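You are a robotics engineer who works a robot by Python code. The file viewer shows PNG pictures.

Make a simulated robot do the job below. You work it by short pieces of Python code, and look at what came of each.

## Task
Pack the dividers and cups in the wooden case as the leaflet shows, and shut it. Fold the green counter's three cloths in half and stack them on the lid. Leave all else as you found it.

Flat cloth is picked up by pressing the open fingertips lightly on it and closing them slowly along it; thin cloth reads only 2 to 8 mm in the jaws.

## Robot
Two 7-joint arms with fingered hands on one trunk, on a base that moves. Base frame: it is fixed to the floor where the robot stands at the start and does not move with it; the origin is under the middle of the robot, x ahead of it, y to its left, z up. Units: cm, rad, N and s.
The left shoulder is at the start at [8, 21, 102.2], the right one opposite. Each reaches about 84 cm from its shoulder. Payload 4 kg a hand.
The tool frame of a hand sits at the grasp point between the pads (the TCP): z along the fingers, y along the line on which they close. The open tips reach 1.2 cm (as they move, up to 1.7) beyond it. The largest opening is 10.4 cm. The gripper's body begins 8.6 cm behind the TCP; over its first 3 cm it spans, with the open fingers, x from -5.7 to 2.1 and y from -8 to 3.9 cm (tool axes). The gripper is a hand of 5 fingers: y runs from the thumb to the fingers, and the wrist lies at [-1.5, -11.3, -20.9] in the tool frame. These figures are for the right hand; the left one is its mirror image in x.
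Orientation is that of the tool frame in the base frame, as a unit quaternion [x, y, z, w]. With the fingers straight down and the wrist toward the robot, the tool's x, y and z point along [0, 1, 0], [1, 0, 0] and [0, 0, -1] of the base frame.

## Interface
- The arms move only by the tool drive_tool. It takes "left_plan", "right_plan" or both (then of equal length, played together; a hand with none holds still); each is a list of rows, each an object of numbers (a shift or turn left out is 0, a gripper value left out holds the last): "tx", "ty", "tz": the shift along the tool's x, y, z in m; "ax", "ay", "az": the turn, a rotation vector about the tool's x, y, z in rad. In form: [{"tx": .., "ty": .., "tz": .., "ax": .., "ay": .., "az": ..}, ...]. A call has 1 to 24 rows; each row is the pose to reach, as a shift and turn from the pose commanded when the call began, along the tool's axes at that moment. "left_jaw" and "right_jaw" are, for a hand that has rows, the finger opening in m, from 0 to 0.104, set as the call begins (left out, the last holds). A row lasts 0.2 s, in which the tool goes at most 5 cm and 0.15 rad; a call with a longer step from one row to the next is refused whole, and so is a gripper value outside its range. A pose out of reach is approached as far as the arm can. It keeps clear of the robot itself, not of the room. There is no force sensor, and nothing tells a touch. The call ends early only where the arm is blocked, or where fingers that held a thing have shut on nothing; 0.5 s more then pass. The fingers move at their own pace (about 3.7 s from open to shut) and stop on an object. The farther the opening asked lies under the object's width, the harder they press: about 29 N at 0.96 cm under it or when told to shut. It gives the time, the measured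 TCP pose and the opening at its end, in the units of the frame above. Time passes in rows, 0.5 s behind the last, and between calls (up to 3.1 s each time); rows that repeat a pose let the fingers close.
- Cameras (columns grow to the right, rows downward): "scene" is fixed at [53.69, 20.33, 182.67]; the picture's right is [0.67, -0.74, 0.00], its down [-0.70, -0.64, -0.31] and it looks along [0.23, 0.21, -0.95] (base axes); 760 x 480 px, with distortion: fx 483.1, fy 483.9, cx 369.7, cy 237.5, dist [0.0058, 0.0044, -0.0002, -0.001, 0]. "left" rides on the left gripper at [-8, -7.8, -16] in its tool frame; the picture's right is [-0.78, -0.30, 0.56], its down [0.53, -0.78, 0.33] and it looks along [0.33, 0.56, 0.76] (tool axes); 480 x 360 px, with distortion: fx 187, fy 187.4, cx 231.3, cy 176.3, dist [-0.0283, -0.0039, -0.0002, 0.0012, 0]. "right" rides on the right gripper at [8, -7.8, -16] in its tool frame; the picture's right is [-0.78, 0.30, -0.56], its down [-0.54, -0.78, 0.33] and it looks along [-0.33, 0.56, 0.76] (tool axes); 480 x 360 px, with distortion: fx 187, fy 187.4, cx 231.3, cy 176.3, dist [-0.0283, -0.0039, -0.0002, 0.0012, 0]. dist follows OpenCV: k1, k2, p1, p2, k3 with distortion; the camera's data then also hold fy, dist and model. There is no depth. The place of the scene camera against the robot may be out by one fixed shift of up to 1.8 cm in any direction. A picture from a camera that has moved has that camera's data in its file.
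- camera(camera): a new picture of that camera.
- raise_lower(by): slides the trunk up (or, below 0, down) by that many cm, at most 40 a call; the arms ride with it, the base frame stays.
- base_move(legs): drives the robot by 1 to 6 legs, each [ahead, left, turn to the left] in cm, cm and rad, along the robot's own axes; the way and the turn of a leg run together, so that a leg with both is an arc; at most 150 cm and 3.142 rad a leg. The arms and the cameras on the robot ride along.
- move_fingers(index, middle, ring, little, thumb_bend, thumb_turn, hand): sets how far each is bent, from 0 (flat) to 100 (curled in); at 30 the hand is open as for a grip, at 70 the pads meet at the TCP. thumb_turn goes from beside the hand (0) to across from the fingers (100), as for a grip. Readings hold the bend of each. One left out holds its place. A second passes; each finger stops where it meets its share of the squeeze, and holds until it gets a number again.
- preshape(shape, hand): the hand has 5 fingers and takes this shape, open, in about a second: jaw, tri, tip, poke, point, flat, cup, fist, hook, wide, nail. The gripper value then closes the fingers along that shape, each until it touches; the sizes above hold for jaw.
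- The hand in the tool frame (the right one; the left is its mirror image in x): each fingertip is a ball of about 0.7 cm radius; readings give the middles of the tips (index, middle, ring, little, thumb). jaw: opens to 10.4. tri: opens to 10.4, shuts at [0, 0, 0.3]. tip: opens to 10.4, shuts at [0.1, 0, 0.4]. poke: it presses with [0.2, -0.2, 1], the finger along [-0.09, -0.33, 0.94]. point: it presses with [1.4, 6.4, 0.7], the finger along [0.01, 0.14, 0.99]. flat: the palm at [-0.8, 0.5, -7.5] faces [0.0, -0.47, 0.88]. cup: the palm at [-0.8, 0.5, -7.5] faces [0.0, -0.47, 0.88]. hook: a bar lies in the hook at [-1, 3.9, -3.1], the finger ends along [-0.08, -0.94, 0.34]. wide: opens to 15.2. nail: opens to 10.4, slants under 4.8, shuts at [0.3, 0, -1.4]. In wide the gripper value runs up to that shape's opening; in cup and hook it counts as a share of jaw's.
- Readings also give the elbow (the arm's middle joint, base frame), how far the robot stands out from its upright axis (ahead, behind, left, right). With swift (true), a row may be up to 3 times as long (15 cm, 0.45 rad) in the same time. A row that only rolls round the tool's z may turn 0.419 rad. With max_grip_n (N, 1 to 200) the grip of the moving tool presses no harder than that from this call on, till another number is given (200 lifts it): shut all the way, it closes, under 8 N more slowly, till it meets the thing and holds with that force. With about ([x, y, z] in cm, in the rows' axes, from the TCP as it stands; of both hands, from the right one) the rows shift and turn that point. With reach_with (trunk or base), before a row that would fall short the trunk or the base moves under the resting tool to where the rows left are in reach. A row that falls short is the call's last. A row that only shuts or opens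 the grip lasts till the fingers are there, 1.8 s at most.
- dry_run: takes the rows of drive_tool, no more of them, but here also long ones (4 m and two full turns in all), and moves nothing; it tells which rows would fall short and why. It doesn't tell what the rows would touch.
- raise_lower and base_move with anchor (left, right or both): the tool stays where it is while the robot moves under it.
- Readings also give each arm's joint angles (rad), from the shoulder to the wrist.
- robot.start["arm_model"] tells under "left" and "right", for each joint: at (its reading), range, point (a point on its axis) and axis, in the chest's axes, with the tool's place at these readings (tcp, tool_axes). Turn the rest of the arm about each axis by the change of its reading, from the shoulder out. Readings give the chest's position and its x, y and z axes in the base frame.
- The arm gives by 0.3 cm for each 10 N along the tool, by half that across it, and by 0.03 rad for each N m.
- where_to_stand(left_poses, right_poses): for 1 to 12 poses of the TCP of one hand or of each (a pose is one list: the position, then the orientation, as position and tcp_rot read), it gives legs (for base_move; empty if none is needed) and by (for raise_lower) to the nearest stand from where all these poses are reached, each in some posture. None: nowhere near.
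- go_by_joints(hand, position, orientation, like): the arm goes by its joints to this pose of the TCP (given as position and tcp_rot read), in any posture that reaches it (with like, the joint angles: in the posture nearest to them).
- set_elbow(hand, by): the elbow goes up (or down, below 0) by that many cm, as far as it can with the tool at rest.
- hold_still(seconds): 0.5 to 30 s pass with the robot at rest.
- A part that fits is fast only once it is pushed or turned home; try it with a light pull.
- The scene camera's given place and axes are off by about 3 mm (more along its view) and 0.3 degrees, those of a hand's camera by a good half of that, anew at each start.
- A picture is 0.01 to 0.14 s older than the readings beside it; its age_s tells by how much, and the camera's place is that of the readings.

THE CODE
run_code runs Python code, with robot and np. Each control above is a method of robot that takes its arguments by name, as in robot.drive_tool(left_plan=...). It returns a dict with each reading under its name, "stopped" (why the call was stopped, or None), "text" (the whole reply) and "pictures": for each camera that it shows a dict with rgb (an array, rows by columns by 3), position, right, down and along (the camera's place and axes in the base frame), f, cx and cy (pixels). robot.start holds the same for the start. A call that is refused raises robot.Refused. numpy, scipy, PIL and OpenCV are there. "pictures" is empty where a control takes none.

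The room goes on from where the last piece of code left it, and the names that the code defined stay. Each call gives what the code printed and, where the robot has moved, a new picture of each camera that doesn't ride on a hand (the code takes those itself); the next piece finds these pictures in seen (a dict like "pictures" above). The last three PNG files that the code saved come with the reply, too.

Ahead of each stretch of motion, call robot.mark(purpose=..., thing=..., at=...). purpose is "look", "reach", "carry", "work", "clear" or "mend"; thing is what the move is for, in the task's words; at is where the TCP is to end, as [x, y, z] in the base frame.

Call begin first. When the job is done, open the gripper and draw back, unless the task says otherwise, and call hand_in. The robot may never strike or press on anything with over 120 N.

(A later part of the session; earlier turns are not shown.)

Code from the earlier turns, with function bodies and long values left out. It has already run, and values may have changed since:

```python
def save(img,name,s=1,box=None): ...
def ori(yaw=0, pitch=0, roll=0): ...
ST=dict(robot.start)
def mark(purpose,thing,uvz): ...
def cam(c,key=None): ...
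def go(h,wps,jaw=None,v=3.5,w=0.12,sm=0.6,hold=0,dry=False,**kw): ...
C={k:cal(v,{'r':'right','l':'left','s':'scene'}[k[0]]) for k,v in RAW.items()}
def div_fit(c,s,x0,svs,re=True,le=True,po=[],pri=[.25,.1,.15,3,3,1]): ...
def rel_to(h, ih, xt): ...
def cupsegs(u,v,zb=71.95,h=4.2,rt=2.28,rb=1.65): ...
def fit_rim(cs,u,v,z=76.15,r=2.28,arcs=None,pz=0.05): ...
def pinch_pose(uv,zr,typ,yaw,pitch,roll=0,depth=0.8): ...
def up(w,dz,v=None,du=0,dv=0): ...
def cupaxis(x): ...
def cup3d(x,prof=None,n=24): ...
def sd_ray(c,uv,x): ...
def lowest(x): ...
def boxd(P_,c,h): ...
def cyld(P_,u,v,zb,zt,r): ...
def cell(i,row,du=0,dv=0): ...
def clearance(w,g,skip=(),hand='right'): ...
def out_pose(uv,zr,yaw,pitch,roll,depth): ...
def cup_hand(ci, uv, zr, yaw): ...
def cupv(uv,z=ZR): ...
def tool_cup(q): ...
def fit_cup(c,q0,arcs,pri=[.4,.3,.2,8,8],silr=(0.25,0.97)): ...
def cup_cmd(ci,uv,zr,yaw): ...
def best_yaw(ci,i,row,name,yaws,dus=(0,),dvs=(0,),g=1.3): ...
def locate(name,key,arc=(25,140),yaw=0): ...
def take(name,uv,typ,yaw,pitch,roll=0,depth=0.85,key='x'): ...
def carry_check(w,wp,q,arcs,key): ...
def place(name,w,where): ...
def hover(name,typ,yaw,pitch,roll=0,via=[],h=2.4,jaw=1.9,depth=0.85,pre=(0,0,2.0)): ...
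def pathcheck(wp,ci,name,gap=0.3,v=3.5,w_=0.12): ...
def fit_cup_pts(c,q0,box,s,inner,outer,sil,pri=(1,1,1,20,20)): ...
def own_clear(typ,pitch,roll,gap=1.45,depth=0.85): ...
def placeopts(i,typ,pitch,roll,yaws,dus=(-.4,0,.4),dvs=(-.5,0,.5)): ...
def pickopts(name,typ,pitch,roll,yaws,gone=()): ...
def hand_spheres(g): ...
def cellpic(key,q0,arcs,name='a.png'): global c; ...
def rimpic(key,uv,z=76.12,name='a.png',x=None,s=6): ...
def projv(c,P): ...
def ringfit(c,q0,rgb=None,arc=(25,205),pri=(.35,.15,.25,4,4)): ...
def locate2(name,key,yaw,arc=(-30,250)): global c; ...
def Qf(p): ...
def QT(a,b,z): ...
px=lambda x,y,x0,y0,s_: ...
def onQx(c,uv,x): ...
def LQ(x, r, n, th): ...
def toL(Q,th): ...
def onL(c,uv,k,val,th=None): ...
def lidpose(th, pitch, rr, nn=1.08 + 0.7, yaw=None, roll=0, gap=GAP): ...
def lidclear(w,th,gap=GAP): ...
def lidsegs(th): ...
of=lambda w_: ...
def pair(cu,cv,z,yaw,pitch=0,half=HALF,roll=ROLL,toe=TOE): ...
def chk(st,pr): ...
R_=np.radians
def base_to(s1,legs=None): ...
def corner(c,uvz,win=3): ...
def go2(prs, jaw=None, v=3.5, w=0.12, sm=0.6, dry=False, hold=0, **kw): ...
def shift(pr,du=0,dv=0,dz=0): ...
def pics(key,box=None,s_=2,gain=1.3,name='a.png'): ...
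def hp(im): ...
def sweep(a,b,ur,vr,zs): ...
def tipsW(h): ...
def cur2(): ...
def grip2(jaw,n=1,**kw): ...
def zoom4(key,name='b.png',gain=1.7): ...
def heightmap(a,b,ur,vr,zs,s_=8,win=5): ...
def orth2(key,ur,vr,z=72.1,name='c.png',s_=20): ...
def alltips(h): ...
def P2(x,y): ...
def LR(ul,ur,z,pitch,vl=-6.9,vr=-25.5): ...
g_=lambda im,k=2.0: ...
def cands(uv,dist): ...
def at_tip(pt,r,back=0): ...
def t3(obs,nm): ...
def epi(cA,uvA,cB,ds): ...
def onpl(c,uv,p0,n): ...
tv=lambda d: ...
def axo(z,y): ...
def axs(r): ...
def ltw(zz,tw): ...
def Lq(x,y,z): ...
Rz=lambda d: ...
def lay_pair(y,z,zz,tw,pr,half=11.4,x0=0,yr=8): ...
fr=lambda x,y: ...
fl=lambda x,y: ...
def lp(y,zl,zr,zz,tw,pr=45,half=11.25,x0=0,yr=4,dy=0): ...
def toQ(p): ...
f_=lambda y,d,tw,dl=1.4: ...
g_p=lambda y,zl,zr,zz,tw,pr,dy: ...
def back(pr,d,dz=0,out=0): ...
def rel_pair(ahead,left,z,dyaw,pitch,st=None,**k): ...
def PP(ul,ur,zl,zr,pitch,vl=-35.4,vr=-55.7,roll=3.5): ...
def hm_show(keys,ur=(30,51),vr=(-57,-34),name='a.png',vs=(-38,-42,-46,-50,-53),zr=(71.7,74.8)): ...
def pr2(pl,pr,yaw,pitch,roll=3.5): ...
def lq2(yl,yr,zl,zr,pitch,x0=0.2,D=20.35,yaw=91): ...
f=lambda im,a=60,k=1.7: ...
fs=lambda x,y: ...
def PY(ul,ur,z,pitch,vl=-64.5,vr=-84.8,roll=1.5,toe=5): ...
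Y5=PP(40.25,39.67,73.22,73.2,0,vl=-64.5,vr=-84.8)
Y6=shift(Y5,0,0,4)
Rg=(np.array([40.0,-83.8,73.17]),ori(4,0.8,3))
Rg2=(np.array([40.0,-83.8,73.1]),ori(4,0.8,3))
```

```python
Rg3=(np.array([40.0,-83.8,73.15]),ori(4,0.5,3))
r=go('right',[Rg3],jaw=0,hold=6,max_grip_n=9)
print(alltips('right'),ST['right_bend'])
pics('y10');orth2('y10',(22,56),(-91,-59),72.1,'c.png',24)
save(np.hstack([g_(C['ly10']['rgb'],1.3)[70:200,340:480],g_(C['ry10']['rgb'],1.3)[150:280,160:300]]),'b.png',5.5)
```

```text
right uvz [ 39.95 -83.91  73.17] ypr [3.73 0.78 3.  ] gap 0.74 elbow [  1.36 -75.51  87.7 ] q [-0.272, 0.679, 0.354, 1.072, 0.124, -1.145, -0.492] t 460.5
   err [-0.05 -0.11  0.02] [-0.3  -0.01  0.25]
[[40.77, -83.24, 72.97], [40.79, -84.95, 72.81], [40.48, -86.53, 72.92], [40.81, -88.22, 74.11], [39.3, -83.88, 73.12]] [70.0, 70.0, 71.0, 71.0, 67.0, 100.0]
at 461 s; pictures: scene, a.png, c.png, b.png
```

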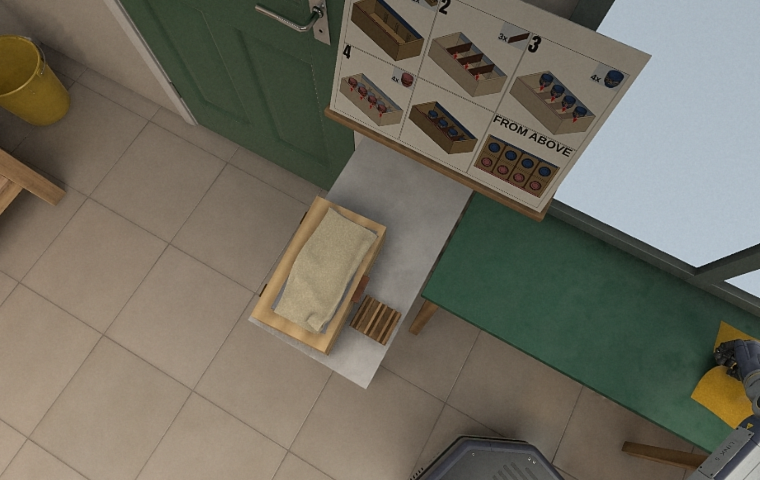

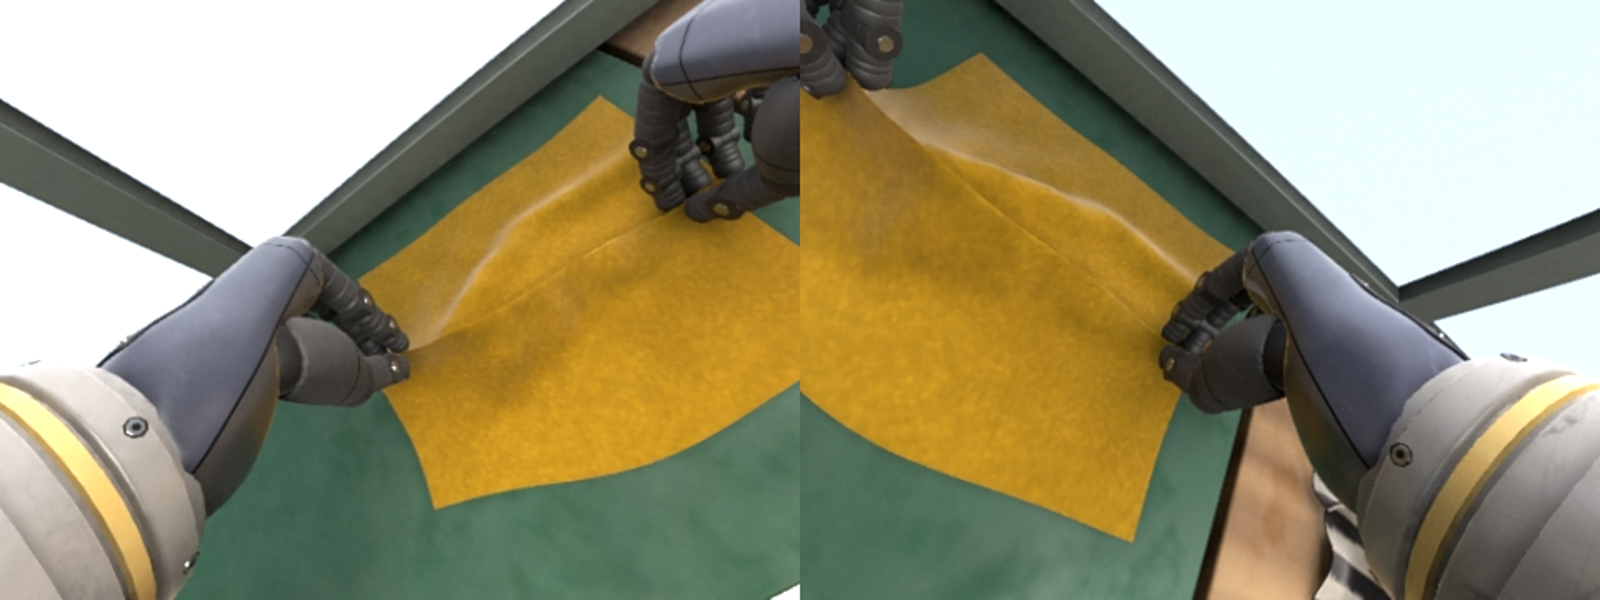

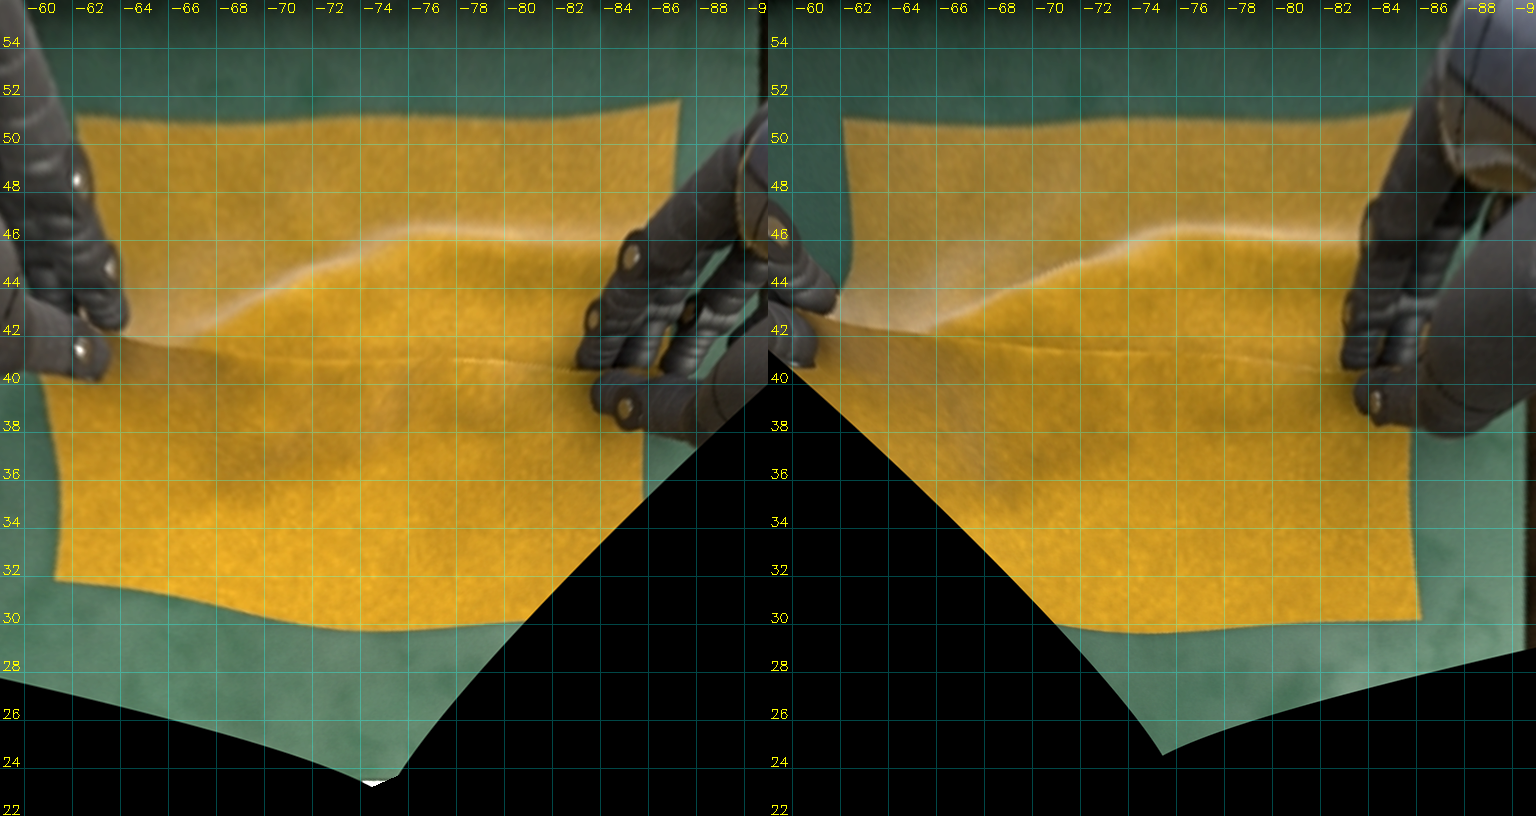

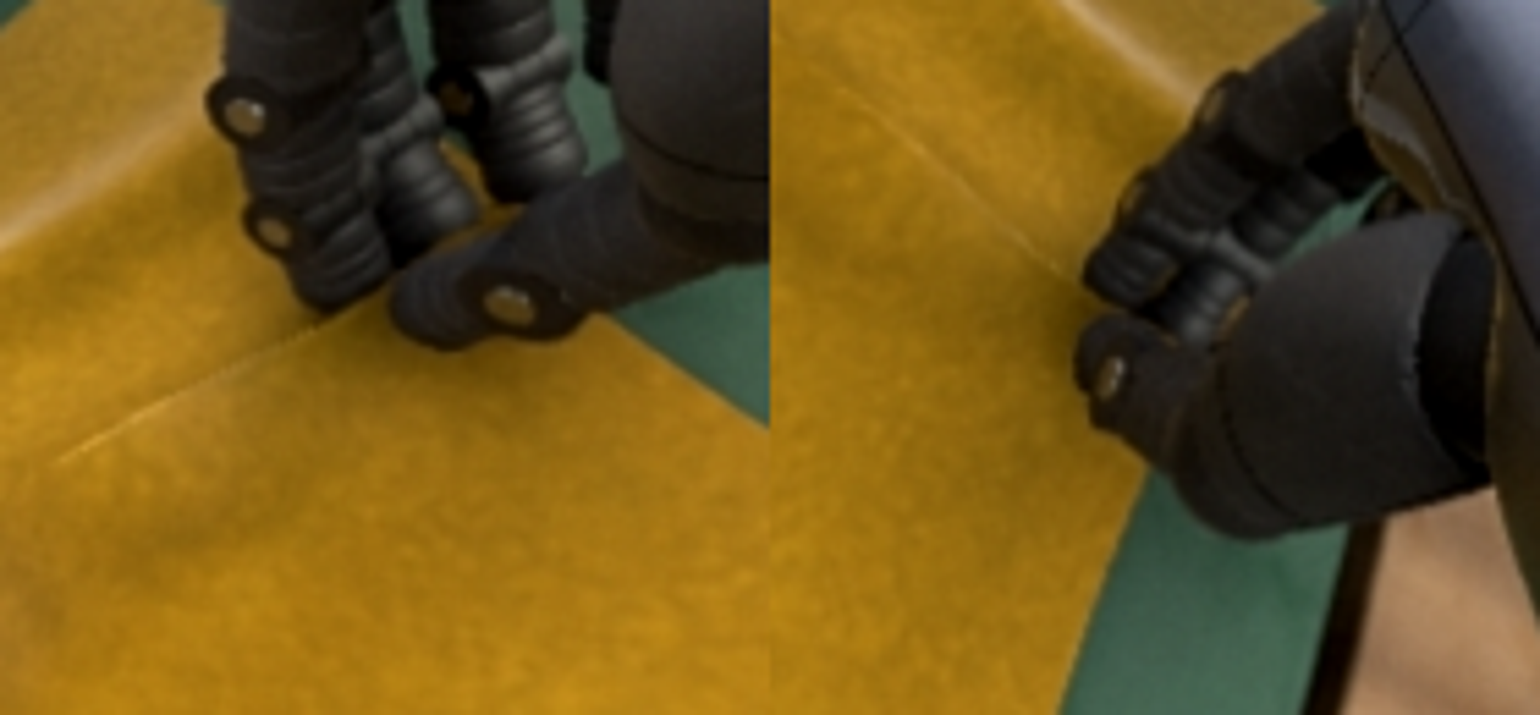

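```python
E0={'left':(np.array([40.25,-64.5,77.4]),ori(-3,0,-3.5)),'right':(np.array([40.0,-83.8,74.6]),ori(4,0.5,3))}
E1={'left':(np.array([40.2,-64.45,78.6]),ori(-3,1,-3.5)),'right':(np.array([39.9,-84.1,78.2]),ori(4,1,3.5))}
E2={'left':(np.array([39.6,-64.3,88]),ori(-3,8,-3.5)),'right':(np.array([39.4,-84.3,88]),ori(4,8,3.5))}
mark('carry','yellow cloth',E2['right'][0])
r=go2([(E0,0.4),(E1,0.9),(E2,1.5)])
print(alltips('left'),alltips('right'),ST['left_bend'],ST['right_bend'])
pics('y11');zoom4('y11',gain=1.3)
```

```text
left uvz [ 39.55 -64.4   88.03] ypr [-2.81  7.88 -3.76] gap 0.0 elbow [  0.24 -56.63  91.1 ] q [-1.061, 0.829, 0.951, 1.67, -0.831, -1.3, 0.176] t 464.4
   err [-0.05 -0.1   0.03] [ 0.11 -0.23 -0.19]
right uvz [ 39.36 -84.47  87.94] ypr [3.88 8.09 3.53] gap 0.41 elbow [  3.82 -76.    89.7 ] q [-0.255, 0.784, 0.339, 1.386, 0.154, -1.45, -0.443] t 464.4
   err [-0.04 -0.17 -0.06] [-0.09  0.01  0.12]
[[40.02, -65.09, 87.64], [40.07, -63.39, 87.5], [39.72, -61.56, 87.84], [39.86, -59.99, 89.14], [38.74, -64.34, 87.49]] [[40.08, -83.91, 87.71], [40.16, -85.51, 87.66], [39.76, -87.19, 87.78], [39.88, -88.8, 88.94], [38.73, -84.44, 87.81]] [68.0, 70.0, 72.0, 72.0, 70.0, 100.0] [70.0, 71.0, 71.0, 71.0, 68.0, 100.0]
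at 465 s; pictures: scene, a.png, b.png
```

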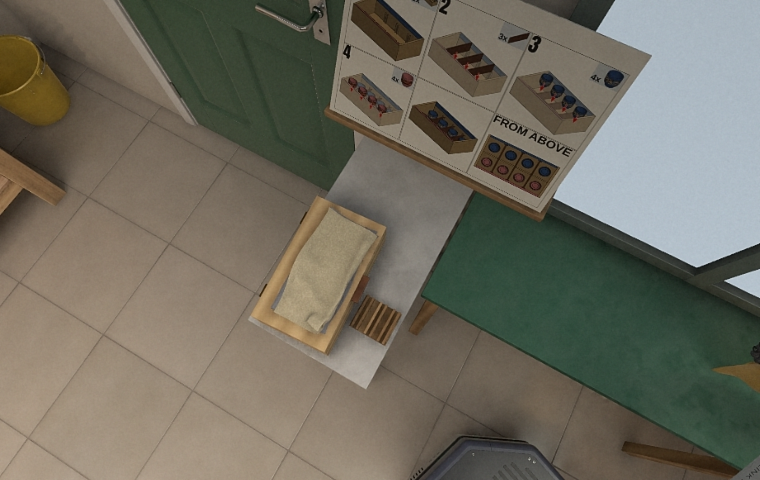

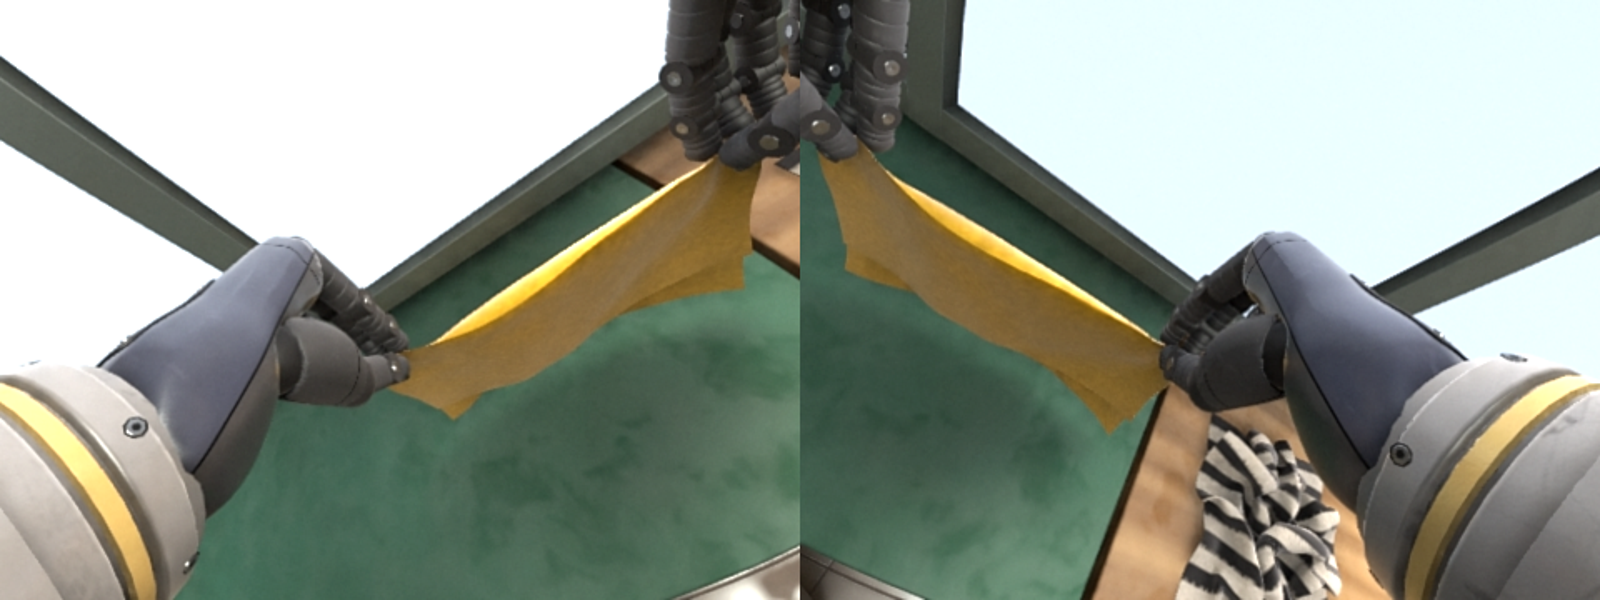

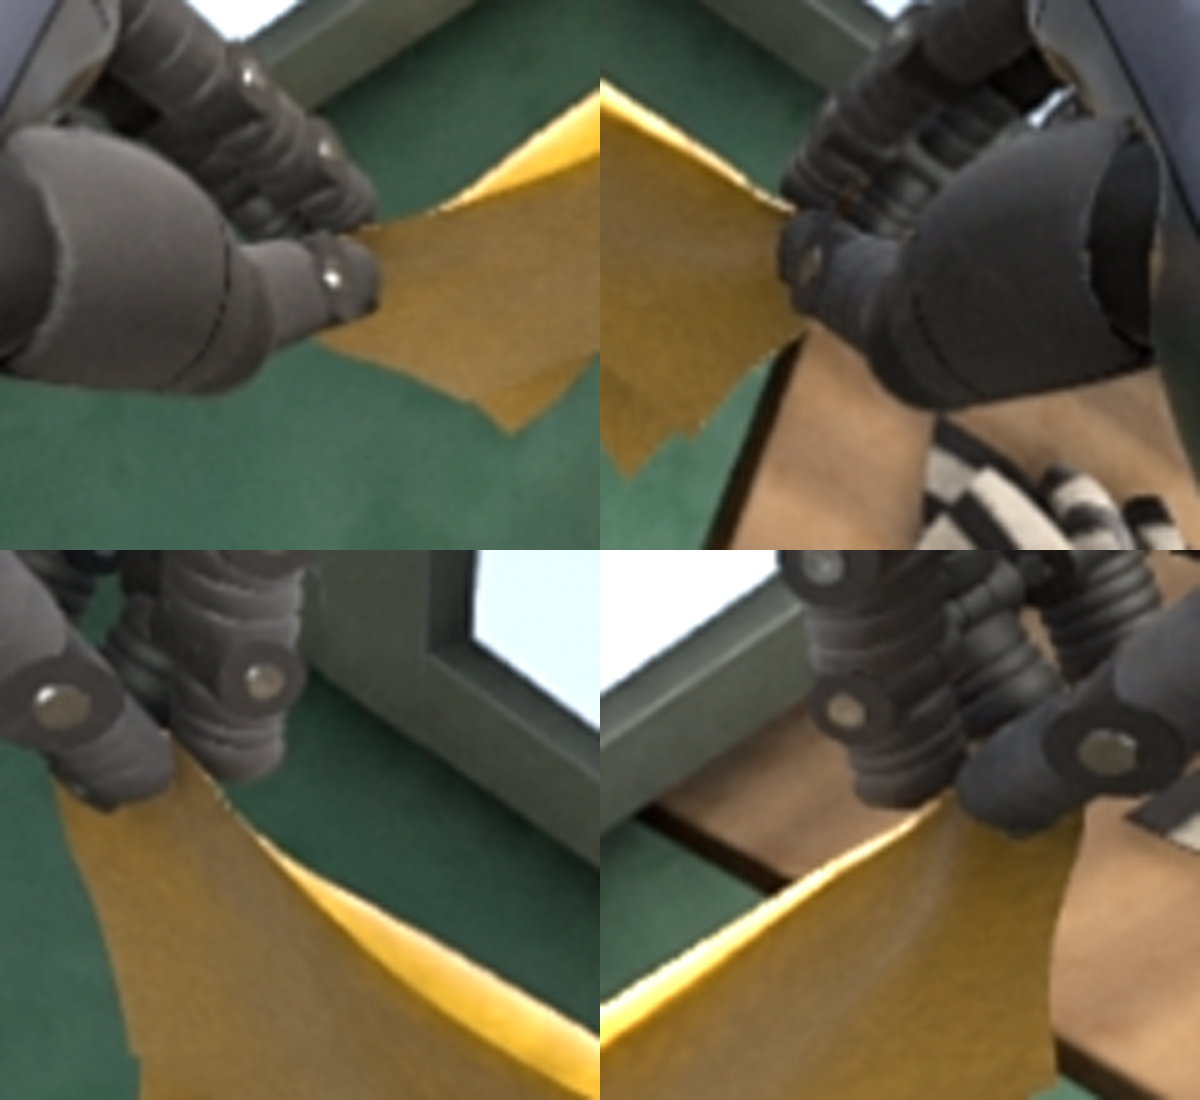

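```python
L5,R5=C['ly11'],C['ry11']
for nm,a,b in [('NL',(440,410),(843,243)),('FL',(455,420),(847,273)),('NR',(752,254),(1133,420)),('FR',(743,288),(1110,433))]:
    t3([(L5,P2(*a)),(R5,P2(*b))],nm)
save(f(L5['rgb'],10,1.9),'a.png',5,(220,70,480,270));save(f(R5['rgb'],10,1.9),'b.png',5,(0,70,260,275))
```

```text
NL [ 38.63 -62.61  77.66] [[0.9, 1.6], [1.7, -1.6]] d 24.2
FL [ 38.39 -62.42  73.94] [[1.4, 2.4], [2.4, -2.4]] d 26.1
NR [ 38.22 -87.45  76.69] [[-0.5, -0.5], [-0.3, 0.5]] d 11.7
FR [ 37.47 -87.05  73.24] [[-0.0, -0.0], [-0.0, 0.0]] d 15.0
at 465 s; pictures: a.png, b.png
```

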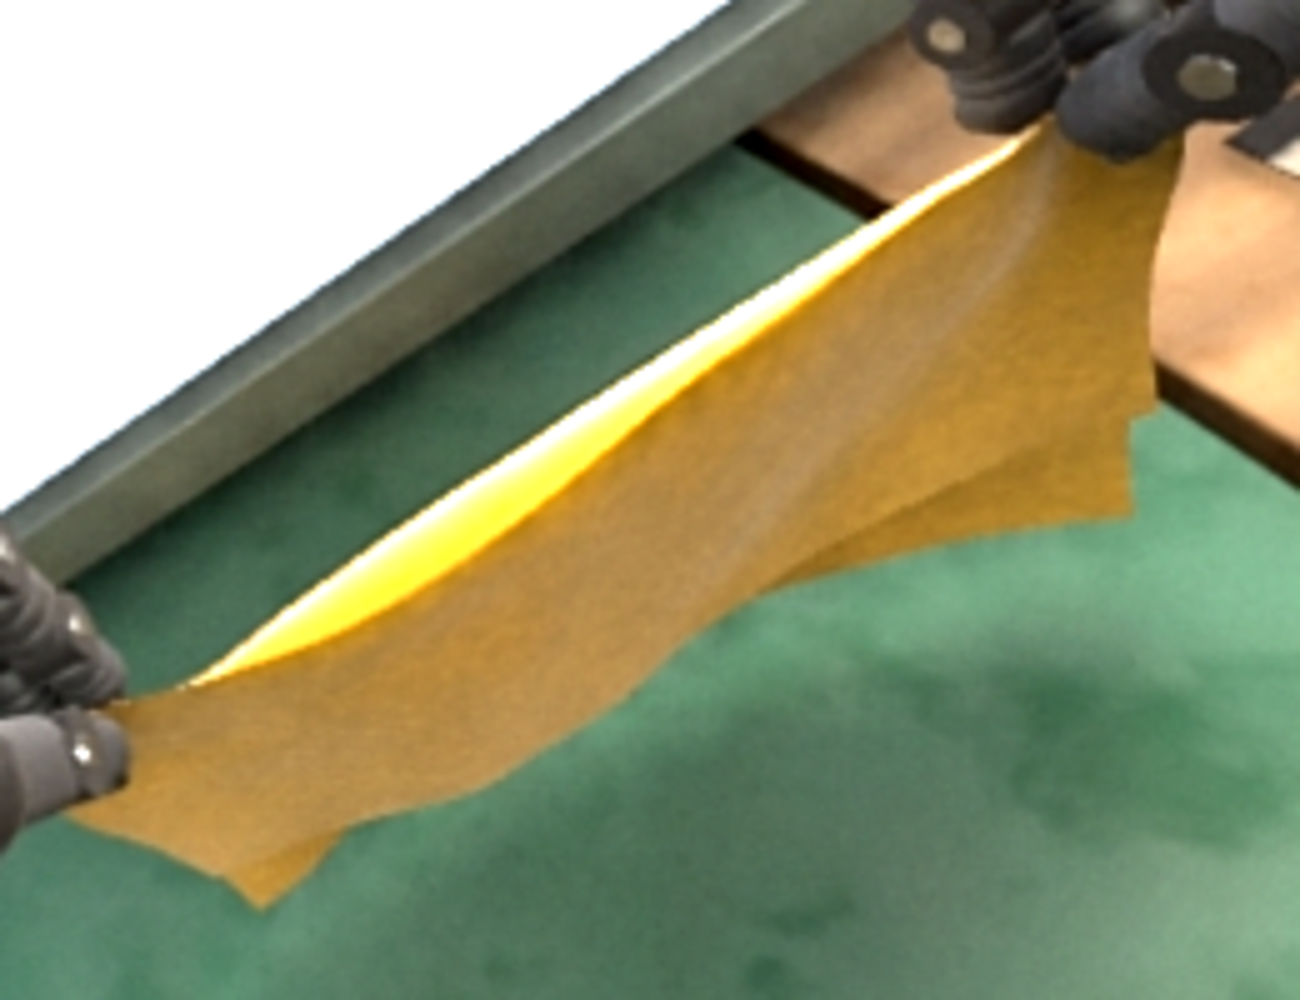

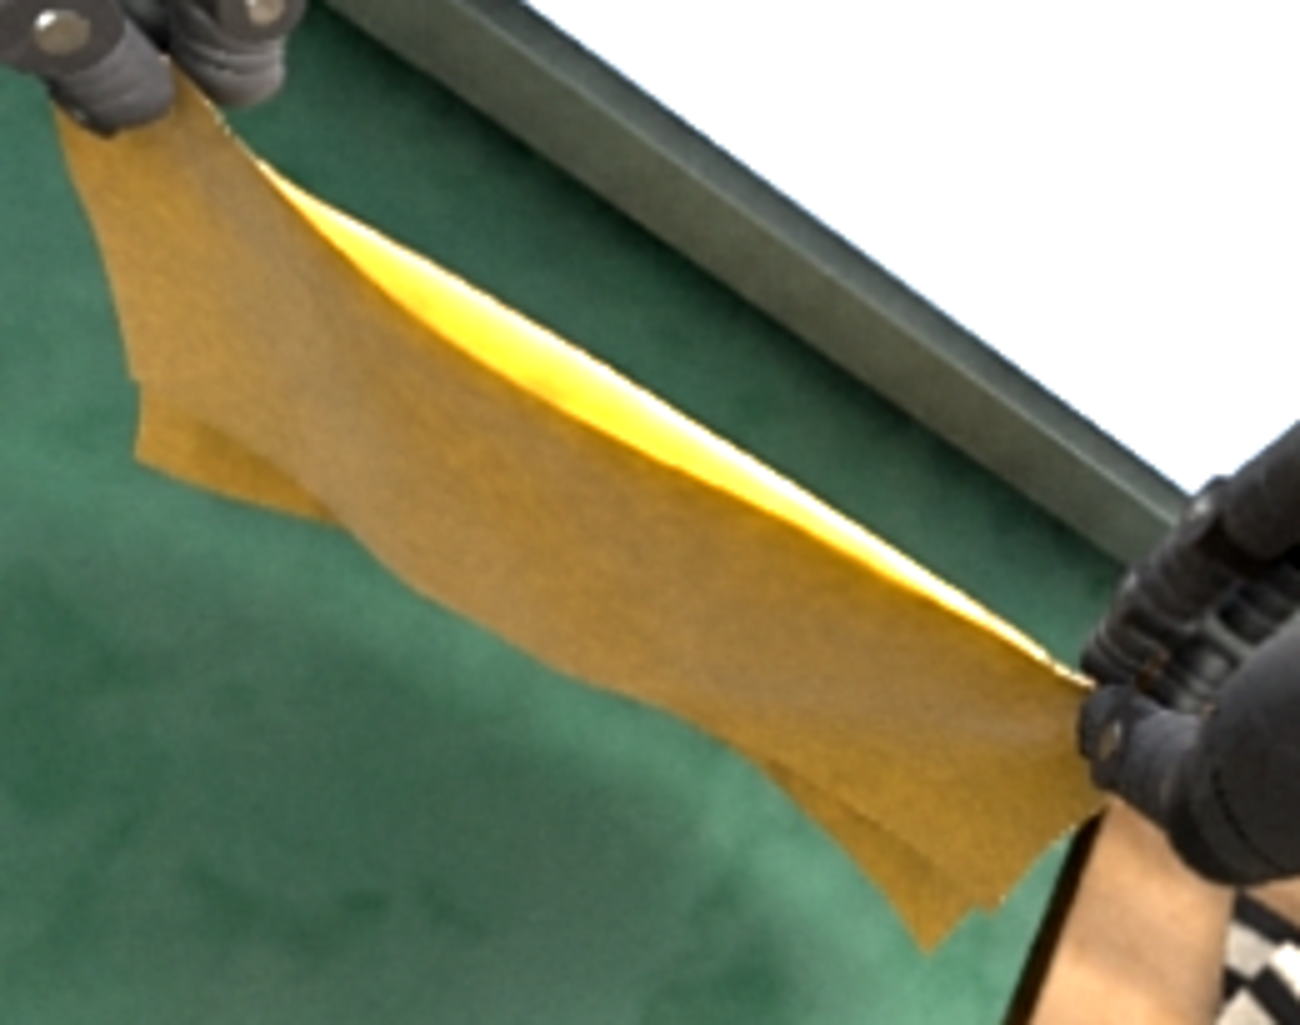

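```python
for nm,a,b in [('NL',(222,878),(132,380)),('FL',(262,908),(135,460)),('NR',(1158,408),(997,912)),('FR',(1133,514),(928,953))]:
    t3([(L5,px(*a,220,70,5)),(R5,px(*b,0,70,5))],nm)
```

```text
NL [ 38.61 -62.73  77.82] [[0.9, 1.8], [1.9, -1.7]] d 24.0
FL [ 38.23 -62.61  74.85] [[1.4, 2.5], [2.5, -2.5]] d 25.5
NR [ 38.05 -87.22  77.2 ] [[-0.0, 0.0], [-0.0, 0.0]] d 11.2
FR [ 37.3  -86.9   73.61] [[0.3, 0.3], [0.2, -0.3]] d 14.7
at 465 s; pictures: none, as the robot has not moved
```

```python
cp=rel_pair(47,-6,100.5,18,8,half=10.15,roll=3.5)
m1=pr2((37,-64.2,94),(36.8,-84.4,94),0,8)
print(cp['left'][0],cp['right'][0])
d=go2([m1,cp],dry=True)
if 'every row is in reach' in d['text']:
    mark('carry','yellow cloth',Lq(10.6,-5,99))
    r=go2([m1,cp],v=2.2)
    r=base_to((-21.9,-29.05,R_(62)))
    pics('z0');C['sz0']=cam('scene','sz0')
    save(g_(C['sz0']['rgb'],1.5),'b.png',5,(220,170,460,420))
```

```text
[ 26.44 -64.16 100.5 ] [ 25.64 -84.45 100.5 ]
DRY 7 rows: every row is in reach
left uvz [ 26.42 -64.28 100.51] ypr [-4.96  7.89 -3.36] gap 0.0 elbow [ -5.14 -59.76  95.2 ] q [-1.314, 1.014, 0.717, 1.988, -1.173, -1.709, 0.068] t 469.5
   err [-0.02 -0.11  0.01] [ 0.09  0.18 -0.29]
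right uvz [ 25.54 -84.57 100.52] ypr [0.85 7.88 3.51] gap 0.41 elbow [  3.04 -83.94  91.  ] q [0.094, 0.846, -0.017, 1.927, 0.412, -2.018, -0.103] t 469.5
   err [-0.1  -0.12  0.02] [ 0.12  0.02 -0.09]
None [-21.87 -28.45   1.08 112.34] 61.59840840490307
left uvz [ -4.1   11.83 100.52] ypr [76.42  8.15 -3.56] gap 0.0 elbow [-13.2  -18.75  95.1 ] q [-1.318, 1.009, 0.719, 1.997, -1.162, -1.705, 0.063] t 473.8
right uvz [ 15.8    8.2  100.54] ypr [82.59  8.23  3.36] gap 0.39 elbow [ 11.89 -14.07  90.9 ] q [0.094, 0.843, -0.017, 1.932, 0.41, -2.012, -0.105] t 473.8
at 474 s; pictures: scene, a.png, b.png
```

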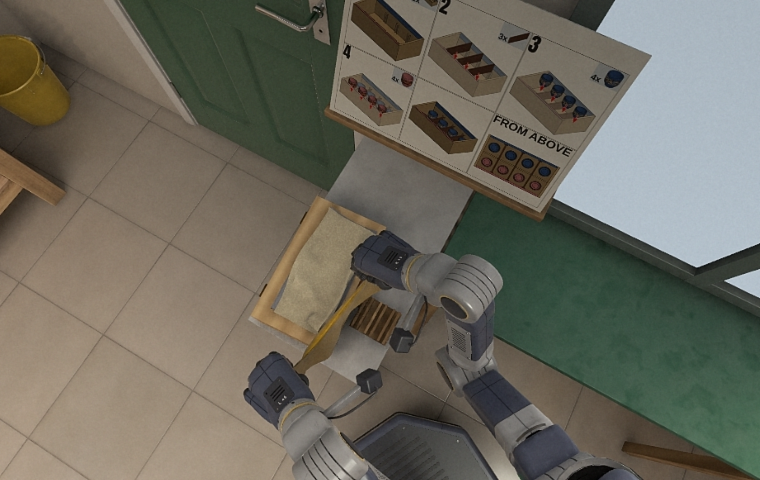

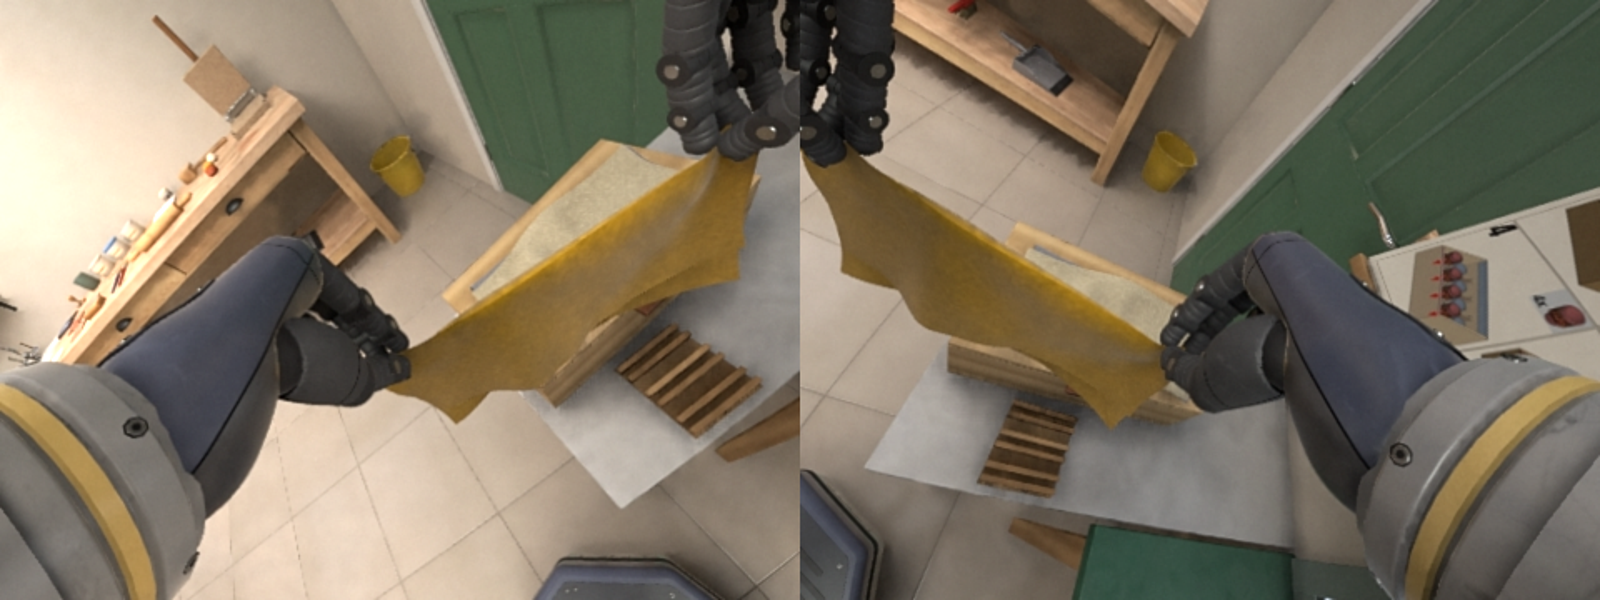

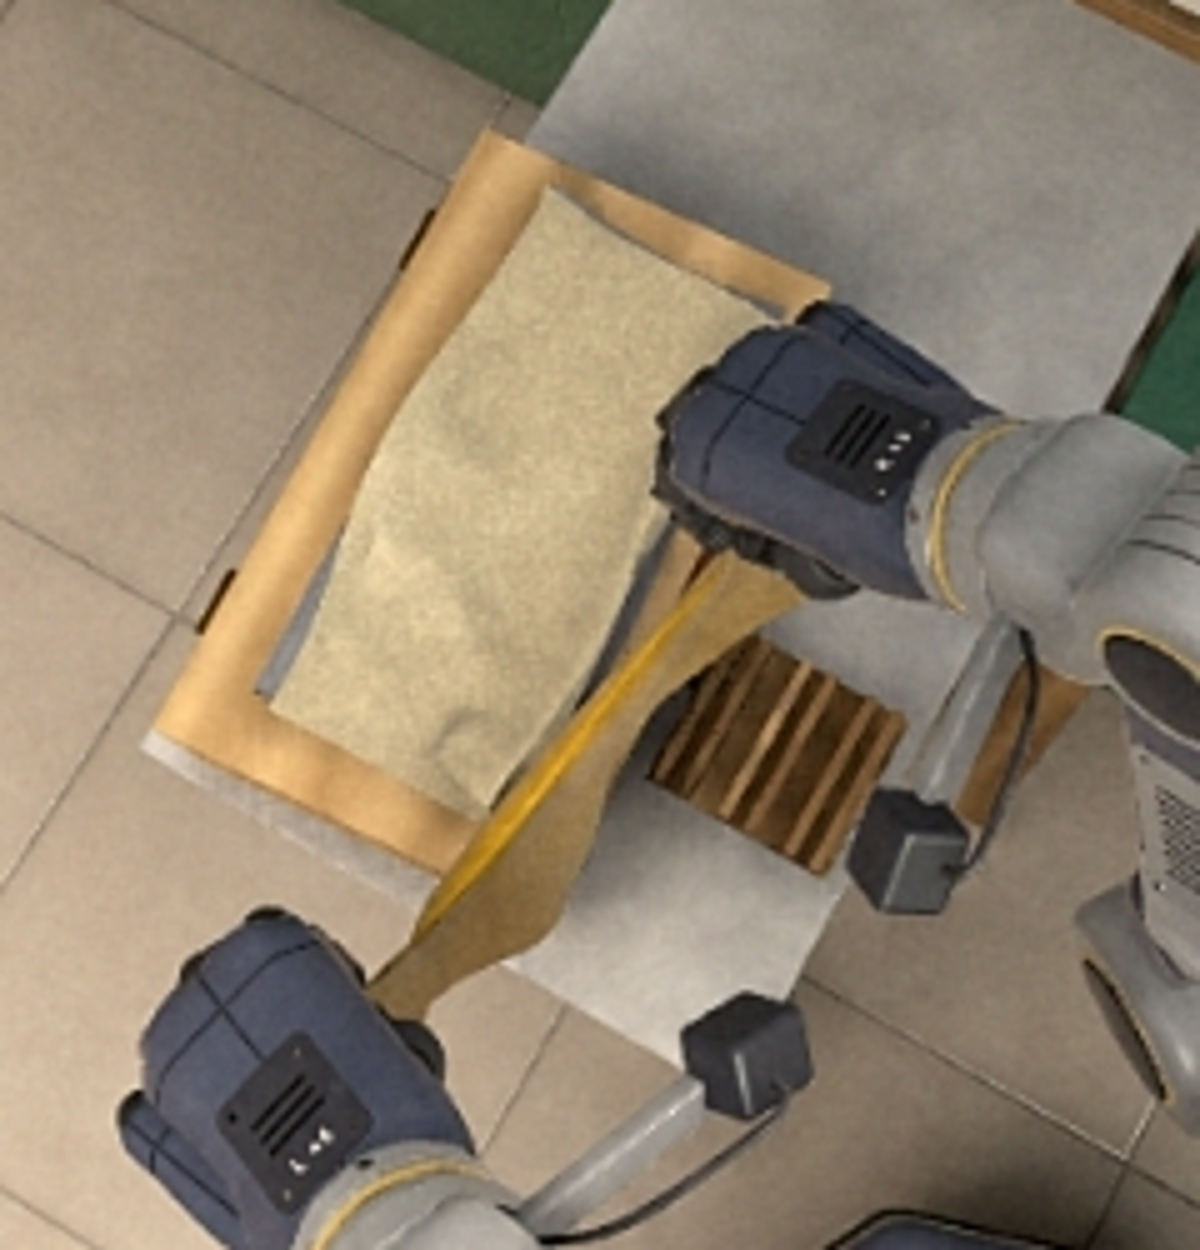

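```python
def lq3(y,z,pitch,dyl=0,dzl=-0.3,yaw=88): return lq2(y+dyl,y,z+dzl,z,pitch,x0=0.0,D=20.45,yaw=yaw)
H0=lq3(-4.8,99.0,10)
m1=lq2(-6.5,-7.5,100.2,100.3,9,x0=-3,D=20.4,yaw=86)
Hend=lq3(5,84.8,5)
d=go2([m1,H0,Hend],dry=True)
if 'every row is in reach' in d['text']:
    mark('carry','yellow cloth',H0['right'][0])
    r=go2([m1,(H0,1.4)],v=2.0)
    pics('z1');C['sz1']=cam('scene','sz1')
    L5,R5,S=C['lz1'],C['rz1'],C['sz1']
    save(f(L5['rgb'],10,1.7),'a.png',5,(220,70,480,290));save(f(R5['rgb'],10,1.7),'b.png',5,(0,70,260,290));save(g_(S['rgb'],1.5),'c.png',6,(240,170,440,390))
```

```text
DRY 10 rows: every row is in reach
left uvz [ 5.99 14.72 98.73] ypr [85.13  9.96 -3.75] gap 0.0 elbow [-11.83 -16.92  96.4 ] q [-1.236, 1.063, 0.677, 1.534, -1.236, -1.562, 0.515] t 476.2
   err [0.03 0.01 0.03] [ 0.03 -0.23 -0.13]
right uvz [26.31 16.04 99.  ] ypr [91.1   9.94  3.48] gap 0.39 elbow [ 15.85 -12.97  94.7 ] q [0.208, 1.009, 0.033, 1.368, 0.541, -1.721, -0.468] t 476.2
   err [-0.06  0.07  0.  ] [ 0.07 -0.   -0.09]
at 477 s; pictures: scene, a.png, b.png, c.png
```

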